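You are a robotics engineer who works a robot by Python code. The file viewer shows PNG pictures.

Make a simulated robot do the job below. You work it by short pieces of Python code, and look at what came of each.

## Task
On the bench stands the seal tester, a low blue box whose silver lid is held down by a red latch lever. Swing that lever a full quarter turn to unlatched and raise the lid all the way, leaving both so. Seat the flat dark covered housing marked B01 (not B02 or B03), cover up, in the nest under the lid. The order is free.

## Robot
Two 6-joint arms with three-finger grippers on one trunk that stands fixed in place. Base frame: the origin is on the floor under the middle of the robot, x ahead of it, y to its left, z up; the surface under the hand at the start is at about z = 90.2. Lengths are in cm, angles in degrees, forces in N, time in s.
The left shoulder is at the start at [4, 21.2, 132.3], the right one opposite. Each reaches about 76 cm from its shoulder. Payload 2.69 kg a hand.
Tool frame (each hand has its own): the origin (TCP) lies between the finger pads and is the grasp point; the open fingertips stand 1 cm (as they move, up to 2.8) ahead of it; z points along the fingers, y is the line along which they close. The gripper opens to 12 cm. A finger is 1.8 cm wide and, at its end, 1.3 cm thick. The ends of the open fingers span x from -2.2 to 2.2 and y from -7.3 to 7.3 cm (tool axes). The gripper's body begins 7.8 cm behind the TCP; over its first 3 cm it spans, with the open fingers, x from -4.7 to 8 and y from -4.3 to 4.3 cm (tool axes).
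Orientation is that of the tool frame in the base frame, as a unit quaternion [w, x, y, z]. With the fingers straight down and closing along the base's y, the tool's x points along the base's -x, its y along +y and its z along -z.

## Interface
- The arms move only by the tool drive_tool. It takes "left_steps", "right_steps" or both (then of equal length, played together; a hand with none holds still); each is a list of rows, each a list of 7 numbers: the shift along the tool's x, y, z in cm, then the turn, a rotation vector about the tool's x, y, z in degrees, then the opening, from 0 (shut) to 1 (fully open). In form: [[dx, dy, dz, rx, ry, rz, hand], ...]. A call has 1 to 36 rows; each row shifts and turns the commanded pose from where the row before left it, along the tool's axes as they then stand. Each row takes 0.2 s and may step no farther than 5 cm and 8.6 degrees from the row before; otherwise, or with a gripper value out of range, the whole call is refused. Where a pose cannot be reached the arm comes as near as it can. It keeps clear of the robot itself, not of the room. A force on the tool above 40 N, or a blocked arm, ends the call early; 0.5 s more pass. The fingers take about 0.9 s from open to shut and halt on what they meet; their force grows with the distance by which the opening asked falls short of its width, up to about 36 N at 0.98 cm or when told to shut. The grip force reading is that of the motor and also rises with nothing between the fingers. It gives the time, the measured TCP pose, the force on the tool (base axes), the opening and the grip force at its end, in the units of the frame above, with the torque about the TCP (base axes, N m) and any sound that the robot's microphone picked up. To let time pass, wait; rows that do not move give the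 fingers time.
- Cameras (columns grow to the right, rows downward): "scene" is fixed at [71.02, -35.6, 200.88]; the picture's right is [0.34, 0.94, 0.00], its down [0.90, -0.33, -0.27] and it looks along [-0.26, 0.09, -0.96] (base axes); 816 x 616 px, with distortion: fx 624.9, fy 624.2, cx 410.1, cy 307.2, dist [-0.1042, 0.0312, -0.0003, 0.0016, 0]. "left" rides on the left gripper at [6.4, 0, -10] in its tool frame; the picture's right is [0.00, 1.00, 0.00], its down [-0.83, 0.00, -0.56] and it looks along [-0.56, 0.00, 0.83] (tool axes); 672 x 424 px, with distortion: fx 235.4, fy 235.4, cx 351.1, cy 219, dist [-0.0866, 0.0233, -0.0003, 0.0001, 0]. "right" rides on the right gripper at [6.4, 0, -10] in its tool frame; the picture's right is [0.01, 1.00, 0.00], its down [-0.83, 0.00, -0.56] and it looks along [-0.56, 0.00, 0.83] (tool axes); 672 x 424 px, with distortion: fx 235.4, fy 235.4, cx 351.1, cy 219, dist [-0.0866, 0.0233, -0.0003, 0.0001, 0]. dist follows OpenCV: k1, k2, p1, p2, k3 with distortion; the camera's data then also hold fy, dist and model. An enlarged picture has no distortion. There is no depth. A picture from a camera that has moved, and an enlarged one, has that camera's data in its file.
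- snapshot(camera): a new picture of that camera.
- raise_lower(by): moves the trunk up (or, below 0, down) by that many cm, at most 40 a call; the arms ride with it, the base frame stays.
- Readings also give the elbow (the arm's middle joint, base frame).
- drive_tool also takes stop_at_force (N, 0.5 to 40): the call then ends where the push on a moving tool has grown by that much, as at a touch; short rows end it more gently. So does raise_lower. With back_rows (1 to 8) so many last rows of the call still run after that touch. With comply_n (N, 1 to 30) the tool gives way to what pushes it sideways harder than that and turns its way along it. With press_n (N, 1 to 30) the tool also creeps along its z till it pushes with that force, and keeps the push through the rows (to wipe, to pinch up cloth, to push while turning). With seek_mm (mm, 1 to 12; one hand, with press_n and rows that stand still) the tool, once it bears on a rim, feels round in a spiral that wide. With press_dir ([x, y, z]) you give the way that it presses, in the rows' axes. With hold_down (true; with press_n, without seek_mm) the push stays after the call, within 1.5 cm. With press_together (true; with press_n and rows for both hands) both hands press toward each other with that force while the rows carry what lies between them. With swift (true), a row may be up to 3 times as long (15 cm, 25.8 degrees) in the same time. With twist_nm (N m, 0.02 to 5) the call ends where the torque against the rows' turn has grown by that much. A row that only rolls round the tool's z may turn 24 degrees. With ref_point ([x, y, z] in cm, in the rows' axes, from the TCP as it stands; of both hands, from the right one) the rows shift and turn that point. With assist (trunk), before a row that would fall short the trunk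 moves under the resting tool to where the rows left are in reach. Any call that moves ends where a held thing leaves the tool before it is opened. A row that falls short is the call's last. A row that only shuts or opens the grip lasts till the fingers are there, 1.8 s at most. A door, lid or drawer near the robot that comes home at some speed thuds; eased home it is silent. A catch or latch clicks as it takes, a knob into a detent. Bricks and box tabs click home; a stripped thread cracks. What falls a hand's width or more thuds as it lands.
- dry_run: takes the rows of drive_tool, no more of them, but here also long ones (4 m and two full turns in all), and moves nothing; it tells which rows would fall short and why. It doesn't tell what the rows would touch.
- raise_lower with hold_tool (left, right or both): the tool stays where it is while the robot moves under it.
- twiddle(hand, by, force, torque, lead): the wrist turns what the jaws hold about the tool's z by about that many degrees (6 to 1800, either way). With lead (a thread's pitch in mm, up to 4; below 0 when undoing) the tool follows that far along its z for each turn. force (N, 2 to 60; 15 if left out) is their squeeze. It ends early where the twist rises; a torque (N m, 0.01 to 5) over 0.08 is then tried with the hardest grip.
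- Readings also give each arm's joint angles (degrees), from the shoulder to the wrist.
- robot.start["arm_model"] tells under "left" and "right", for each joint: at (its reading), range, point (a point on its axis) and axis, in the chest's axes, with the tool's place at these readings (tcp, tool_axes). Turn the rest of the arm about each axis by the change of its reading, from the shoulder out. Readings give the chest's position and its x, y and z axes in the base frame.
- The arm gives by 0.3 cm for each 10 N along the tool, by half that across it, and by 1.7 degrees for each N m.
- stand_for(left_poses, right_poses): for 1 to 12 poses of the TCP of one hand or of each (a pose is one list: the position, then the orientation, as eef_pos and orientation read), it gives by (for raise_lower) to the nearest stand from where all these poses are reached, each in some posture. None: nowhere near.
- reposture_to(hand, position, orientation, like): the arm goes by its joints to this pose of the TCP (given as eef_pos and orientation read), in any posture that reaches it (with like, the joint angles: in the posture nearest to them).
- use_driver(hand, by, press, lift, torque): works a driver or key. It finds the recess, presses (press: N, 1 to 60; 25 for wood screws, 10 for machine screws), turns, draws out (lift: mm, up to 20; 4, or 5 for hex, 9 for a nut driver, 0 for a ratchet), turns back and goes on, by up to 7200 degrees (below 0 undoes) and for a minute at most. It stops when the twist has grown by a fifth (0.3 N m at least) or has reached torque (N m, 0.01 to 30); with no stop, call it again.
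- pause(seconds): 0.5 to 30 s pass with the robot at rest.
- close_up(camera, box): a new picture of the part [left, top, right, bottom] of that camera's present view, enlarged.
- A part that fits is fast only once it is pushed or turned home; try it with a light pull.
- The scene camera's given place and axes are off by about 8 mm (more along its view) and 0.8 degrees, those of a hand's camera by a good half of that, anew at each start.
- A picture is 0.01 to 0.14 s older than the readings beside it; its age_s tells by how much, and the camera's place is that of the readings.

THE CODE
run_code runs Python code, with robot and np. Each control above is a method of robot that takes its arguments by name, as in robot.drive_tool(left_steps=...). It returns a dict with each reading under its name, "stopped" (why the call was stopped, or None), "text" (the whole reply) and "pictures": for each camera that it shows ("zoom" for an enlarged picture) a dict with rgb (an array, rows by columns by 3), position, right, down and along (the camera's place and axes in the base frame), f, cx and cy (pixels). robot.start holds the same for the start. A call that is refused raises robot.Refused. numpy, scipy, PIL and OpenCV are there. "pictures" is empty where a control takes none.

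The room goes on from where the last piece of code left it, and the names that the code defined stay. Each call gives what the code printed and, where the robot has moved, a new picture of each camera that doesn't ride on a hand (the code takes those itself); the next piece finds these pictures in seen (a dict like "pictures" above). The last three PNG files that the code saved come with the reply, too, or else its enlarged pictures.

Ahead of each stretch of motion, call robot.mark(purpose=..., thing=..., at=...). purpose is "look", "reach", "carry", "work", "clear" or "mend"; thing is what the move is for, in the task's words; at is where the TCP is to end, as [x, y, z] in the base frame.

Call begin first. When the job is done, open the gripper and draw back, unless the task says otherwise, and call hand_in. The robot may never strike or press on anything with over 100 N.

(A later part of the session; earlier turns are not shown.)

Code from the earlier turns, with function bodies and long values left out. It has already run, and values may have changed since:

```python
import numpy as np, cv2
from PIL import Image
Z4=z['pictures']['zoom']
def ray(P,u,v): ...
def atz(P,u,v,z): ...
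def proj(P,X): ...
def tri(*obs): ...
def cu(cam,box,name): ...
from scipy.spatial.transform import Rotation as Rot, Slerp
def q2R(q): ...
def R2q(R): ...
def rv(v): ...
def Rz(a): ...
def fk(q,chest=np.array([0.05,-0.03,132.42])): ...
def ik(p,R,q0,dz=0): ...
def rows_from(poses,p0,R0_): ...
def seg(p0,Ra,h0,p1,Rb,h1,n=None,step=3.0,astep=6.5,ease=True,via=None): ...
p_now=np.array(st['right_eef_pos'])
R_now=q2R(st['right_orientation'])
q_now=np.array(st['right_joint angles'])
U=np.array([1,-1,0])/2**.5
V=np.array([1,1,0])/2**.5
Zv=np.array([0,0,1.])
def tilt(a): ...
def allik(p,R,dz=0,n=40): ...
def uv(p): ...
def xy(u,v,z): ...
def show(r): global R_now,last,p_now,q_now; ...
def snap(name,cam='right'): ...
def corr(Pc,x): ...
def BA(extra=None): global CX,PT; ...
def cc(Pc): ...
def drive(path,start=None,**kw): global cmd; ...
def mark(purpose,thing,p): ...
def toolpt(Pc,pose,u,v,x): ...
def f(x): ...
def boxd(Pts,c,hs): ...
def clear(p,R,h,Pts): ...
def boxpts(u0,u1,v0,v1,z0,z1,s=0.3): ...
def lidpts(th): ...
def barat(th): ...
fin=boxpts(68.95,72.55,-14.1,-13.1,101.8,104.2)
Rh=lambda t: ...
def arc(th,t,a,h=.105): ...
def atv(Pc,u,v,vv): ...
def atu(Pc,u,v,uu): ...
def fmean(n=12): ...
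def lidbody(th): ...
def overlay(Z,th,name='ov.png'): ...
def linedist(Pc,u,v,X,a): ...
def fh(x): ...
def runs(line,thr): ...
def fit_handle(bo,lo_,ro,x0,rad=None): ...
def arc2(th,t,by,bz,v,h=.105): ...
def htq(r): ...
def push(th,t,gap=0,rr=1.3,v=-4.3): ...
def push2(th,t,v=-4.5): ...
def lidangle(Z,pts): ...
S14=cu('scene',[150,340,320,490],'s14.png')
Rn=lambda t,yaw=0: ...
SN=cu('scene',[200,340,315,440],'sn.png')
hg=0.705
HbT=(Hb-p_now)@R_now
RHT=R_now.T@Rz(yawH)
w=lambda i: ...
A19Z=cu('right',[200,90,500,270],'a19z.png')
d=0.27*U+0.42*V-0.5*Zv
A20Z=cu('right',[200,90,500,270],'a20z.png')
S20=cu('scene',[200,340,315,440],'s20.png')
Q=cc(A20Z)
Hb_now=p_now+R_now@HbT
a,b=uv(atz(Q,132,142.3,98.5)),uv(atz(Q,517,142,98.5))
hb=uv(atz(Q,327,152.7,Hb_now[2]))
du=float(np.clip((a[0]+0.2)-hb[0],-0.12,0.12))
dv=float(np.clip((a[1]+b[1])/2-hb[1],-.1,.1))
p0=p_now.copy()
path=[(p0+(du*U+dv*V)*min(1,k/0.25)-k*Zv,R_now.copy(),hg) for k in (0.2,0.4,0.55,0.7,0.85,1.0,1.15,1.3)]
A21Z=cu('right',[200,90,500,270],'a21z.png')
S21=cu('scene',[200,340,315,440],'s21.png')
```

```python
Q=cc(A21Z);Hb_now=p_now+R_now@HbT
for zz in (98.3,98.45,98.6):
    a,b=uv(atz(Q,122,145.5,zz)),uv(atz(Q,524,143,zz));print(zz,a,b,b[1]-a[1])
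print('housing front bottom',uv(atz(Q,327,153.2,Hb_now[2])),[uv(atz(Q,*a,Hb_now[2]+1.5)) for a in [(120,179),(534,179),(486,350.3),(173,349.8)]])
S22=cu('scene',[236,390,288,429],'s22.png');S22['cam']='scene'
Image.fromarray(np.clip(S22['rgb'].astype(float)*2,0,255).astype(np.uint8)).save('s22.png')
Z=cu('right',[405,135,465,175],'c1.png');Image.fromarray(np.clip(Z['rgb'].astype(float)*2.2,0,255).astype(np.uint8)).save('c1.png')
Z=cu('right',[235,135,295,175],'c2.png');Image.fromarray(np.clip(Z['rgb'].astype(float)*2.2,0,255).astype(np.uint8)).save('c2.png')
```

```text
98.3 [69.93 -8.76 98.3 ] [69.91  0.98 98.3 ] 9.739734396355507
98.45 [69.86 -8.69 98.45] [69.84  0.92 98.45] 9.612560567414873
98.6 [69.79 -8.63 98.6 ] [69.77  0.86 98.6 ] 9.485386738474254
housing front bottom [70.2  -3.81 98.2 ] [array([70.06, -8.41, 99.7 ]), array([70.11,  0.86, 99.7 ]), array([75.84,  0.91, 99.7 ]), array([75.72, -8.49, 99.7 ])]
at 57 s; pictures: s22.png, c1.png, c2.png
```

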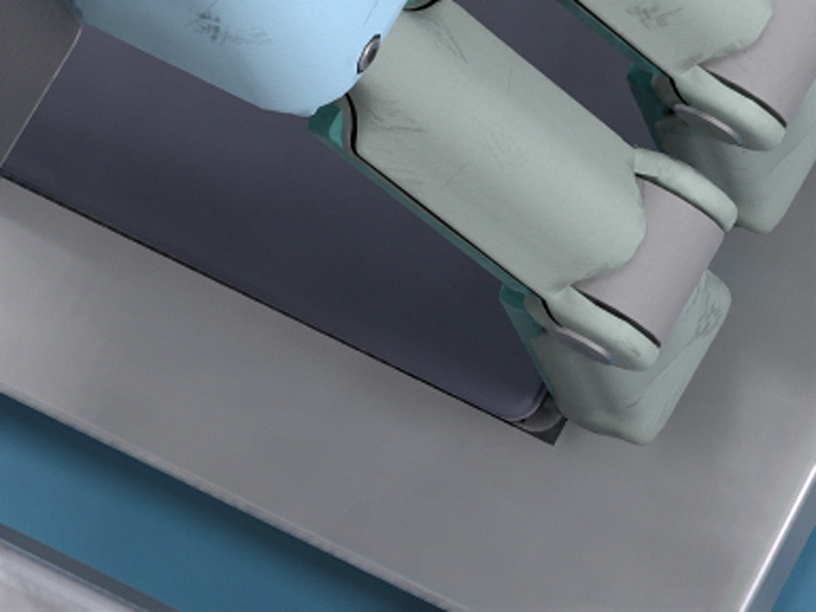

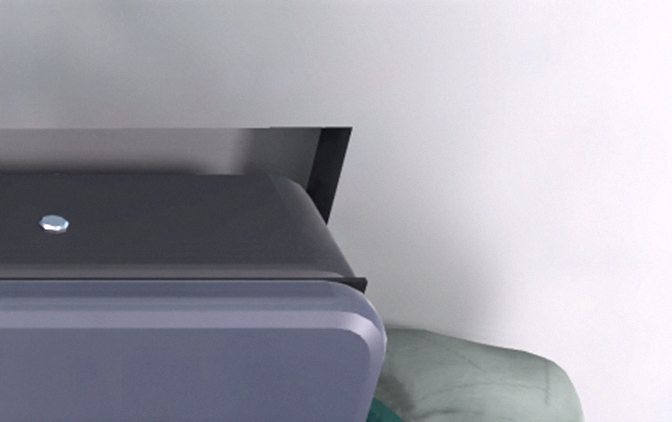

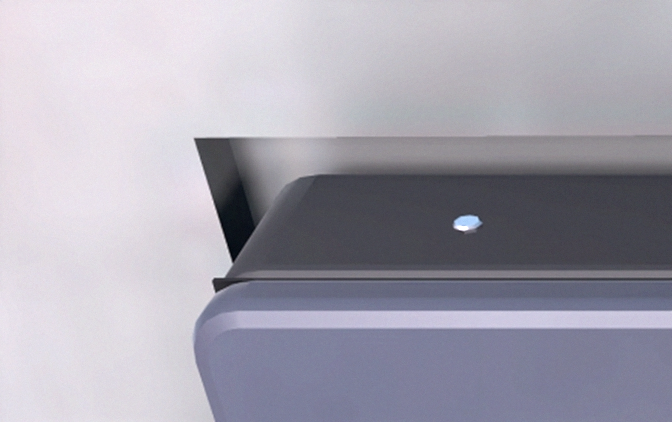

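```python
mark('clear','housing B01',p_now)
r=robot.drive_tool(right_steps=[[0,0,0,0,0,0,0.79],[0,0,0,0,0,0,0.86]]);show(r)
A22Z=cu('right',[200,90,500,270],'a22z.png');A22Z['cam']='right'
Image.fromarray(np.clip(A22Z['rgb']*1.6,0,255).astype(np.uint8)).resize((1344,844),Image.BICUBIC).save('a22z.png')
S23=cu('scene',[236,390,288,429],'s23.png');S23['cam']='scene'
Image.fromarray(np.clip(S23['rgb'].astype(float)*2,0,255).astype(np.uint8)).save('s23.png')
```

```text
stopped: None | t 57.6 | uvz [ 72.82  -3.94 100.58] | z-axis [ 0.15  0.   -0.99] y-axis [-0.  1.  0.] | F [ 0.14 -0.99 -0.2 ] M [0.03 0.01 0.02] | open 10.29 0.1 | q [ 64.2  36.    0.   23.   13.3 -83.2  12.2] chest 132.32
["right joints allow a turn about the tool's z of: [160.0, -180.0]"]
at 58 s; pictures: scene, a22z.png, s23.png
```

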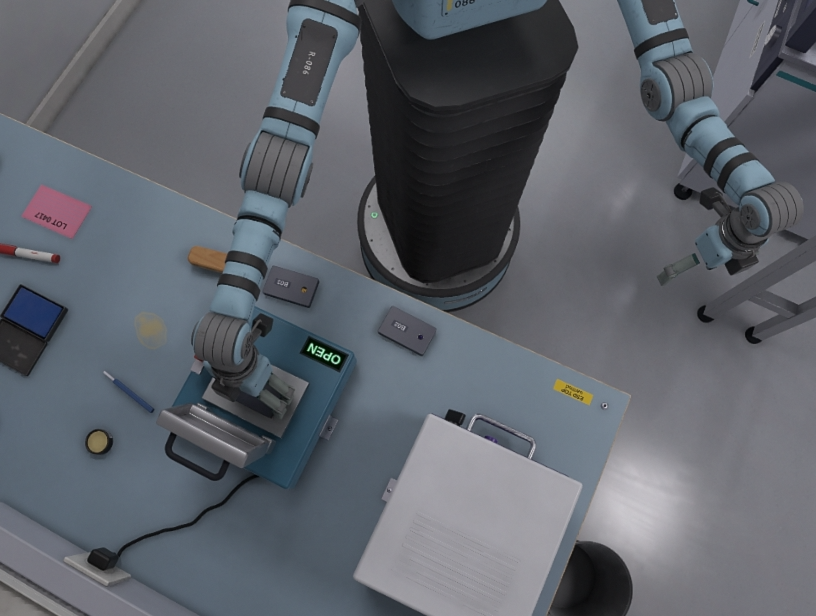

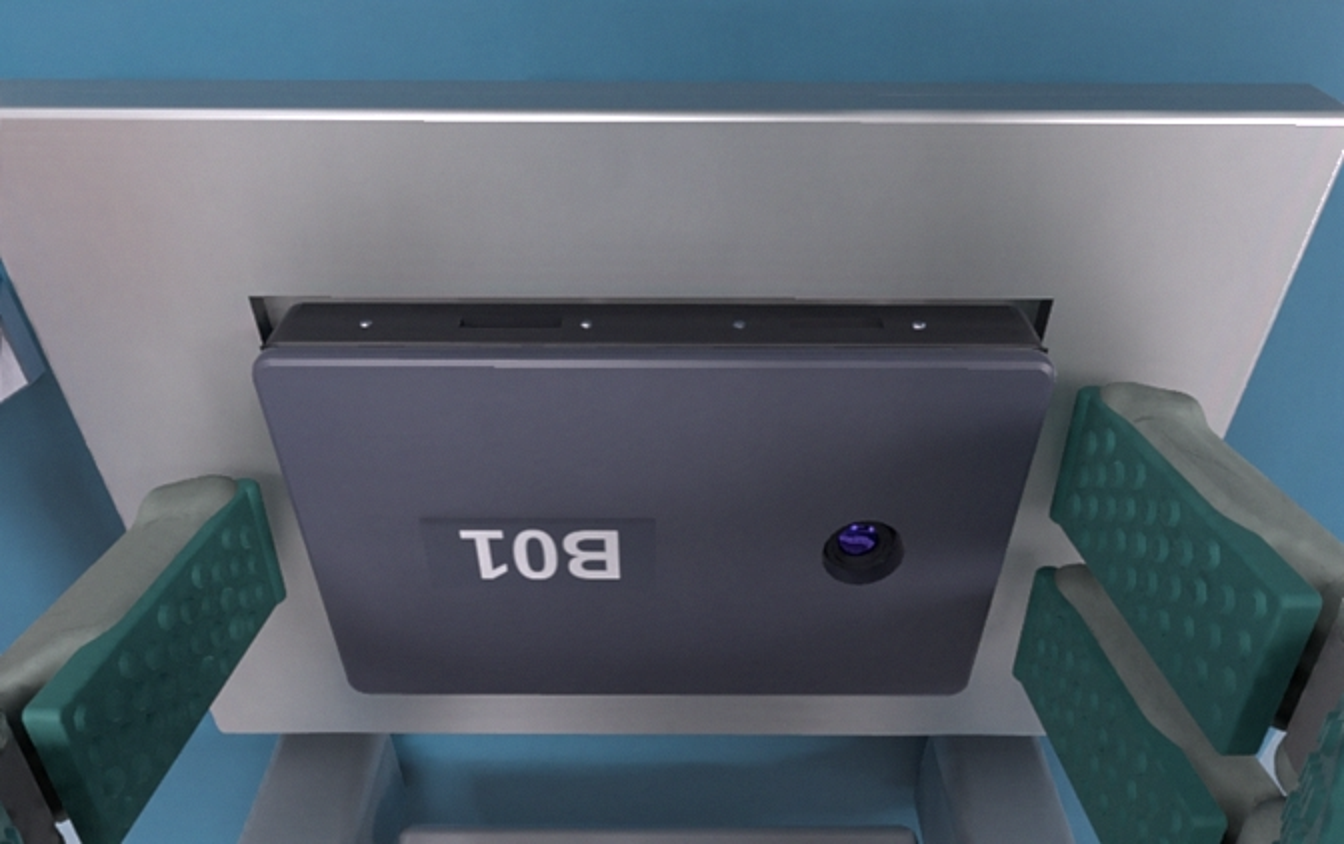

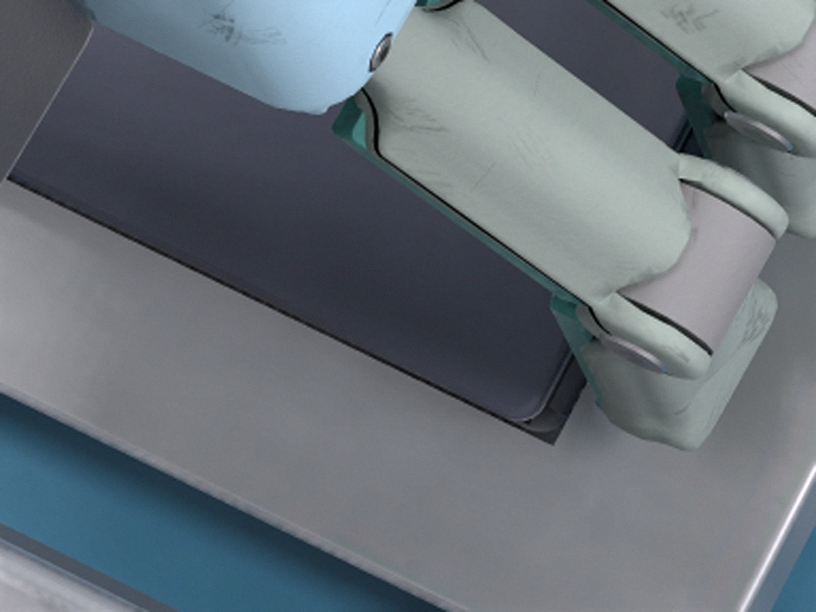

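```python
endp=xy(63,-3.5,114)
pth=seg(p_now,R_now,.86,endp,tilt(31)@R_now,1.0,n=9,via=[p_now+6*Zv-1.0*U])
pth=[(p,R,float(np.interp(i,[3,8],[.86,1]))) for i,(p,R,_) in enumerate(pth)]
ob=np.vstack([lidpts(107),fin,boxpts(70,75.7,-8.55,0.7,98,99.6,.4)])
q=q_now
for p,R,hh in pth:
    q,e=ik(p,R,q);print(uv(p),round(q[5]),round(e,2),round(clear(p,R,hh,ob),1))
dr=robot.dry_run(right_steps=rows_from(pth,p_now,R_now))['text'];print(dr)
if dr.startswith('every'):
    mark('clear','housing B01',endp)
    r=drive(pth)
    A24=snap('a24.png');A24['cam']='right'
    A24Z=cu('right',[260,110,440,260],'a24z.png');A24Z['cam']='right'
    S24=cu('scene',[150,330,330,490],'s24.png');S24['cam']='scene'
```

```text
[ 72.64  -3.94 101.46] -89 0.0 0.5
[ 72.24  -3.93 102.71] -93 0.0 1.0
[ 71.55  -3.9  104.26] -96 0.0 2.3
[ 70.51  -3.86 106.01] -99 0.0 2.7
[ 69.15  -3.8  107.87] -101 0.0 3.2
[ 67.54  -3.72 109.73] -103 0.0 4.7
[ 65.84  -3.64 111.46] -106 0.0 6.9
[ 64.24  -3.56 112.93] -108 0.0 9.0
[ 63.   -3.5 114. ] -110 0.0 10.6
every row is in reach
stopped: None | t 59.9 | uvz [ 63.1   -3.56 114.12] | z-axis [ 0.64  0.01 -0.77] y-axis [-0.    1.    0.01] | F [-0.57  0.28 -0.3 ] M [-0.    0.03 -0.01] | open 11.95 0.1 | q [  24.1   52.1    0.   118.2   27.1 -109.6   52.8] chest 132.32
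["right joints allow a turn about the tool's z of: [120.0, -220.0]"]
err [ 0.1  -0.06  0.12] [ 0.15 -0.23  0.12]
at 60 s; pictures: scene, a24.png, a24z.png, s24.png
```

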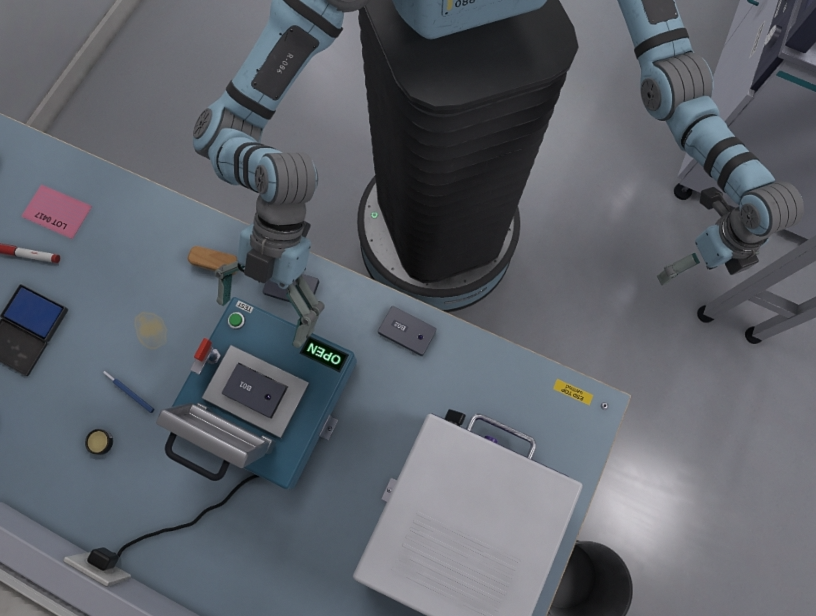

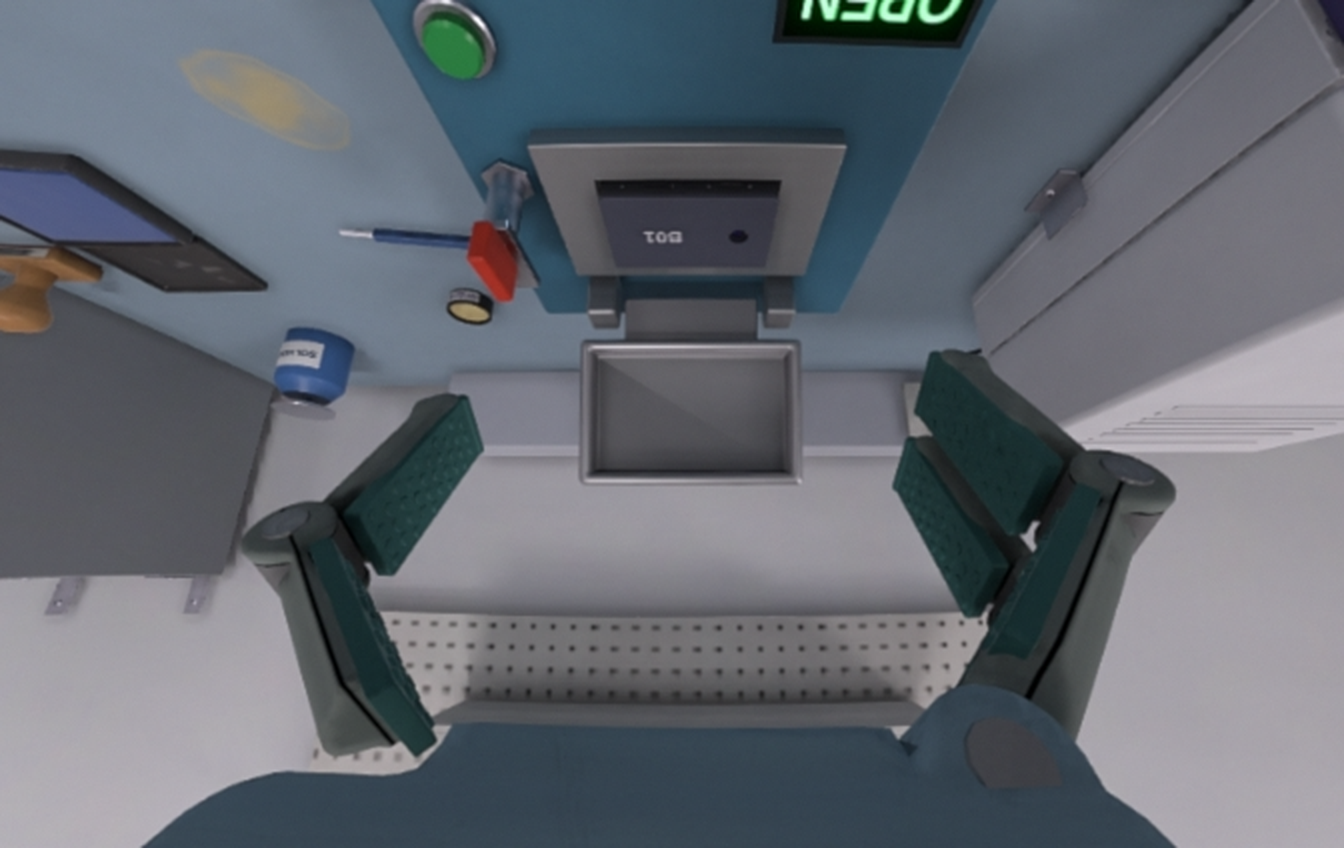

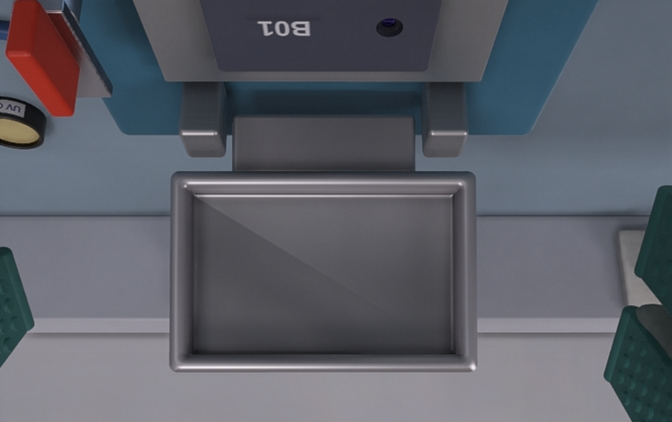

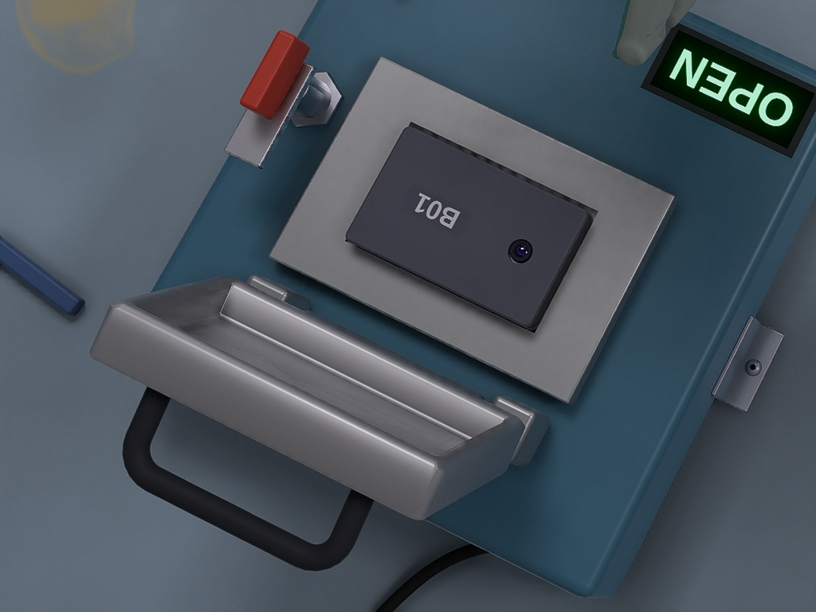

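```python
a,b=uv(atz(cc(S24),311,66,101.55)),uv(atz(cc(S24),259.5,166.5,101.55));print('lever',np.degrees(np.arctan2(b[0]-a[0],b[1]-a[1])))
print('lid now',lidangle(S24,[(200,507),(280,545)]),'at stop',lidangle(S14,[(200,492),(290,538)]))
Z=cu('right',[255,55,435,160],'fin.png')
```

```text
lever 87.35792602620172
lid now [108.9, 108.3] at stop [107.9, 107.9]
at 60 s; pictures: fin.png
```

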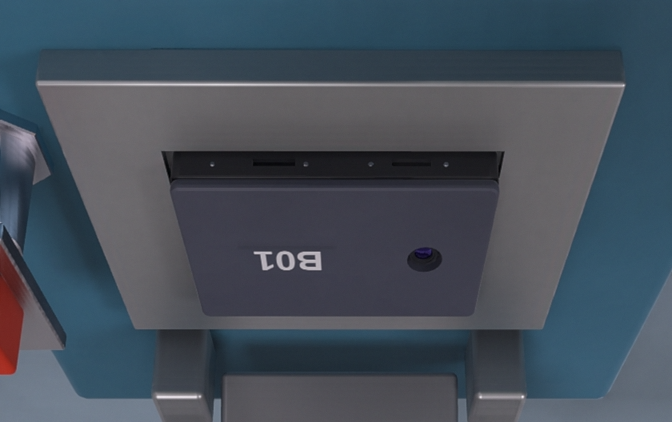

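```python
SL=cu('scene',[175,330,245,385],'sl.png');SL['cam']='scene'
def finangle(Z,z):
    im=Z['rgb'].astype(int);m=((im[...,0]-im[...,1]>45)&(im[...,0]>2*im[...,1])).astype(np.uint8)
    c=max(cv2.findContours(m,cv2.RETR_EXTERNAL,cv2.CHAIN_APPROX_NONE)[0],key=len)[:,0]
    W=np.array([uv(atz(cc(Z),float(x),float(y),z))[:2] for x,y in c]);W-=W.mean(0)
    out=[]
    for a in np.arange(-20,110,0.1):
        n_=np.array([np.cos(np.radians(a)),-np.sin(np.radians(a))]);d=W@n_;out.append((np.percentile(d,90)-np.percentile(d,10),a))
    return min(out)
print('start',finangle(Z4,103),'now',finangle(SL,103))
```

```text
start (np.float64(0.8772142399610208), np.float64(0.10000000000028564)) now (np.float64(1.6630113038242675), np.float64(88.70000000000155))
at 60 s; pictures: sl.png
```

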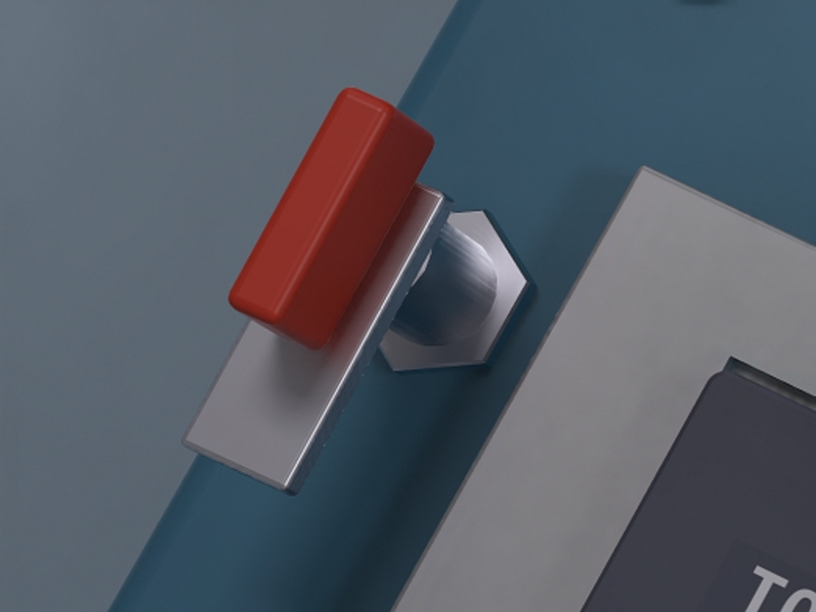

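Request:
hand_in()

```text
Handed in.
```

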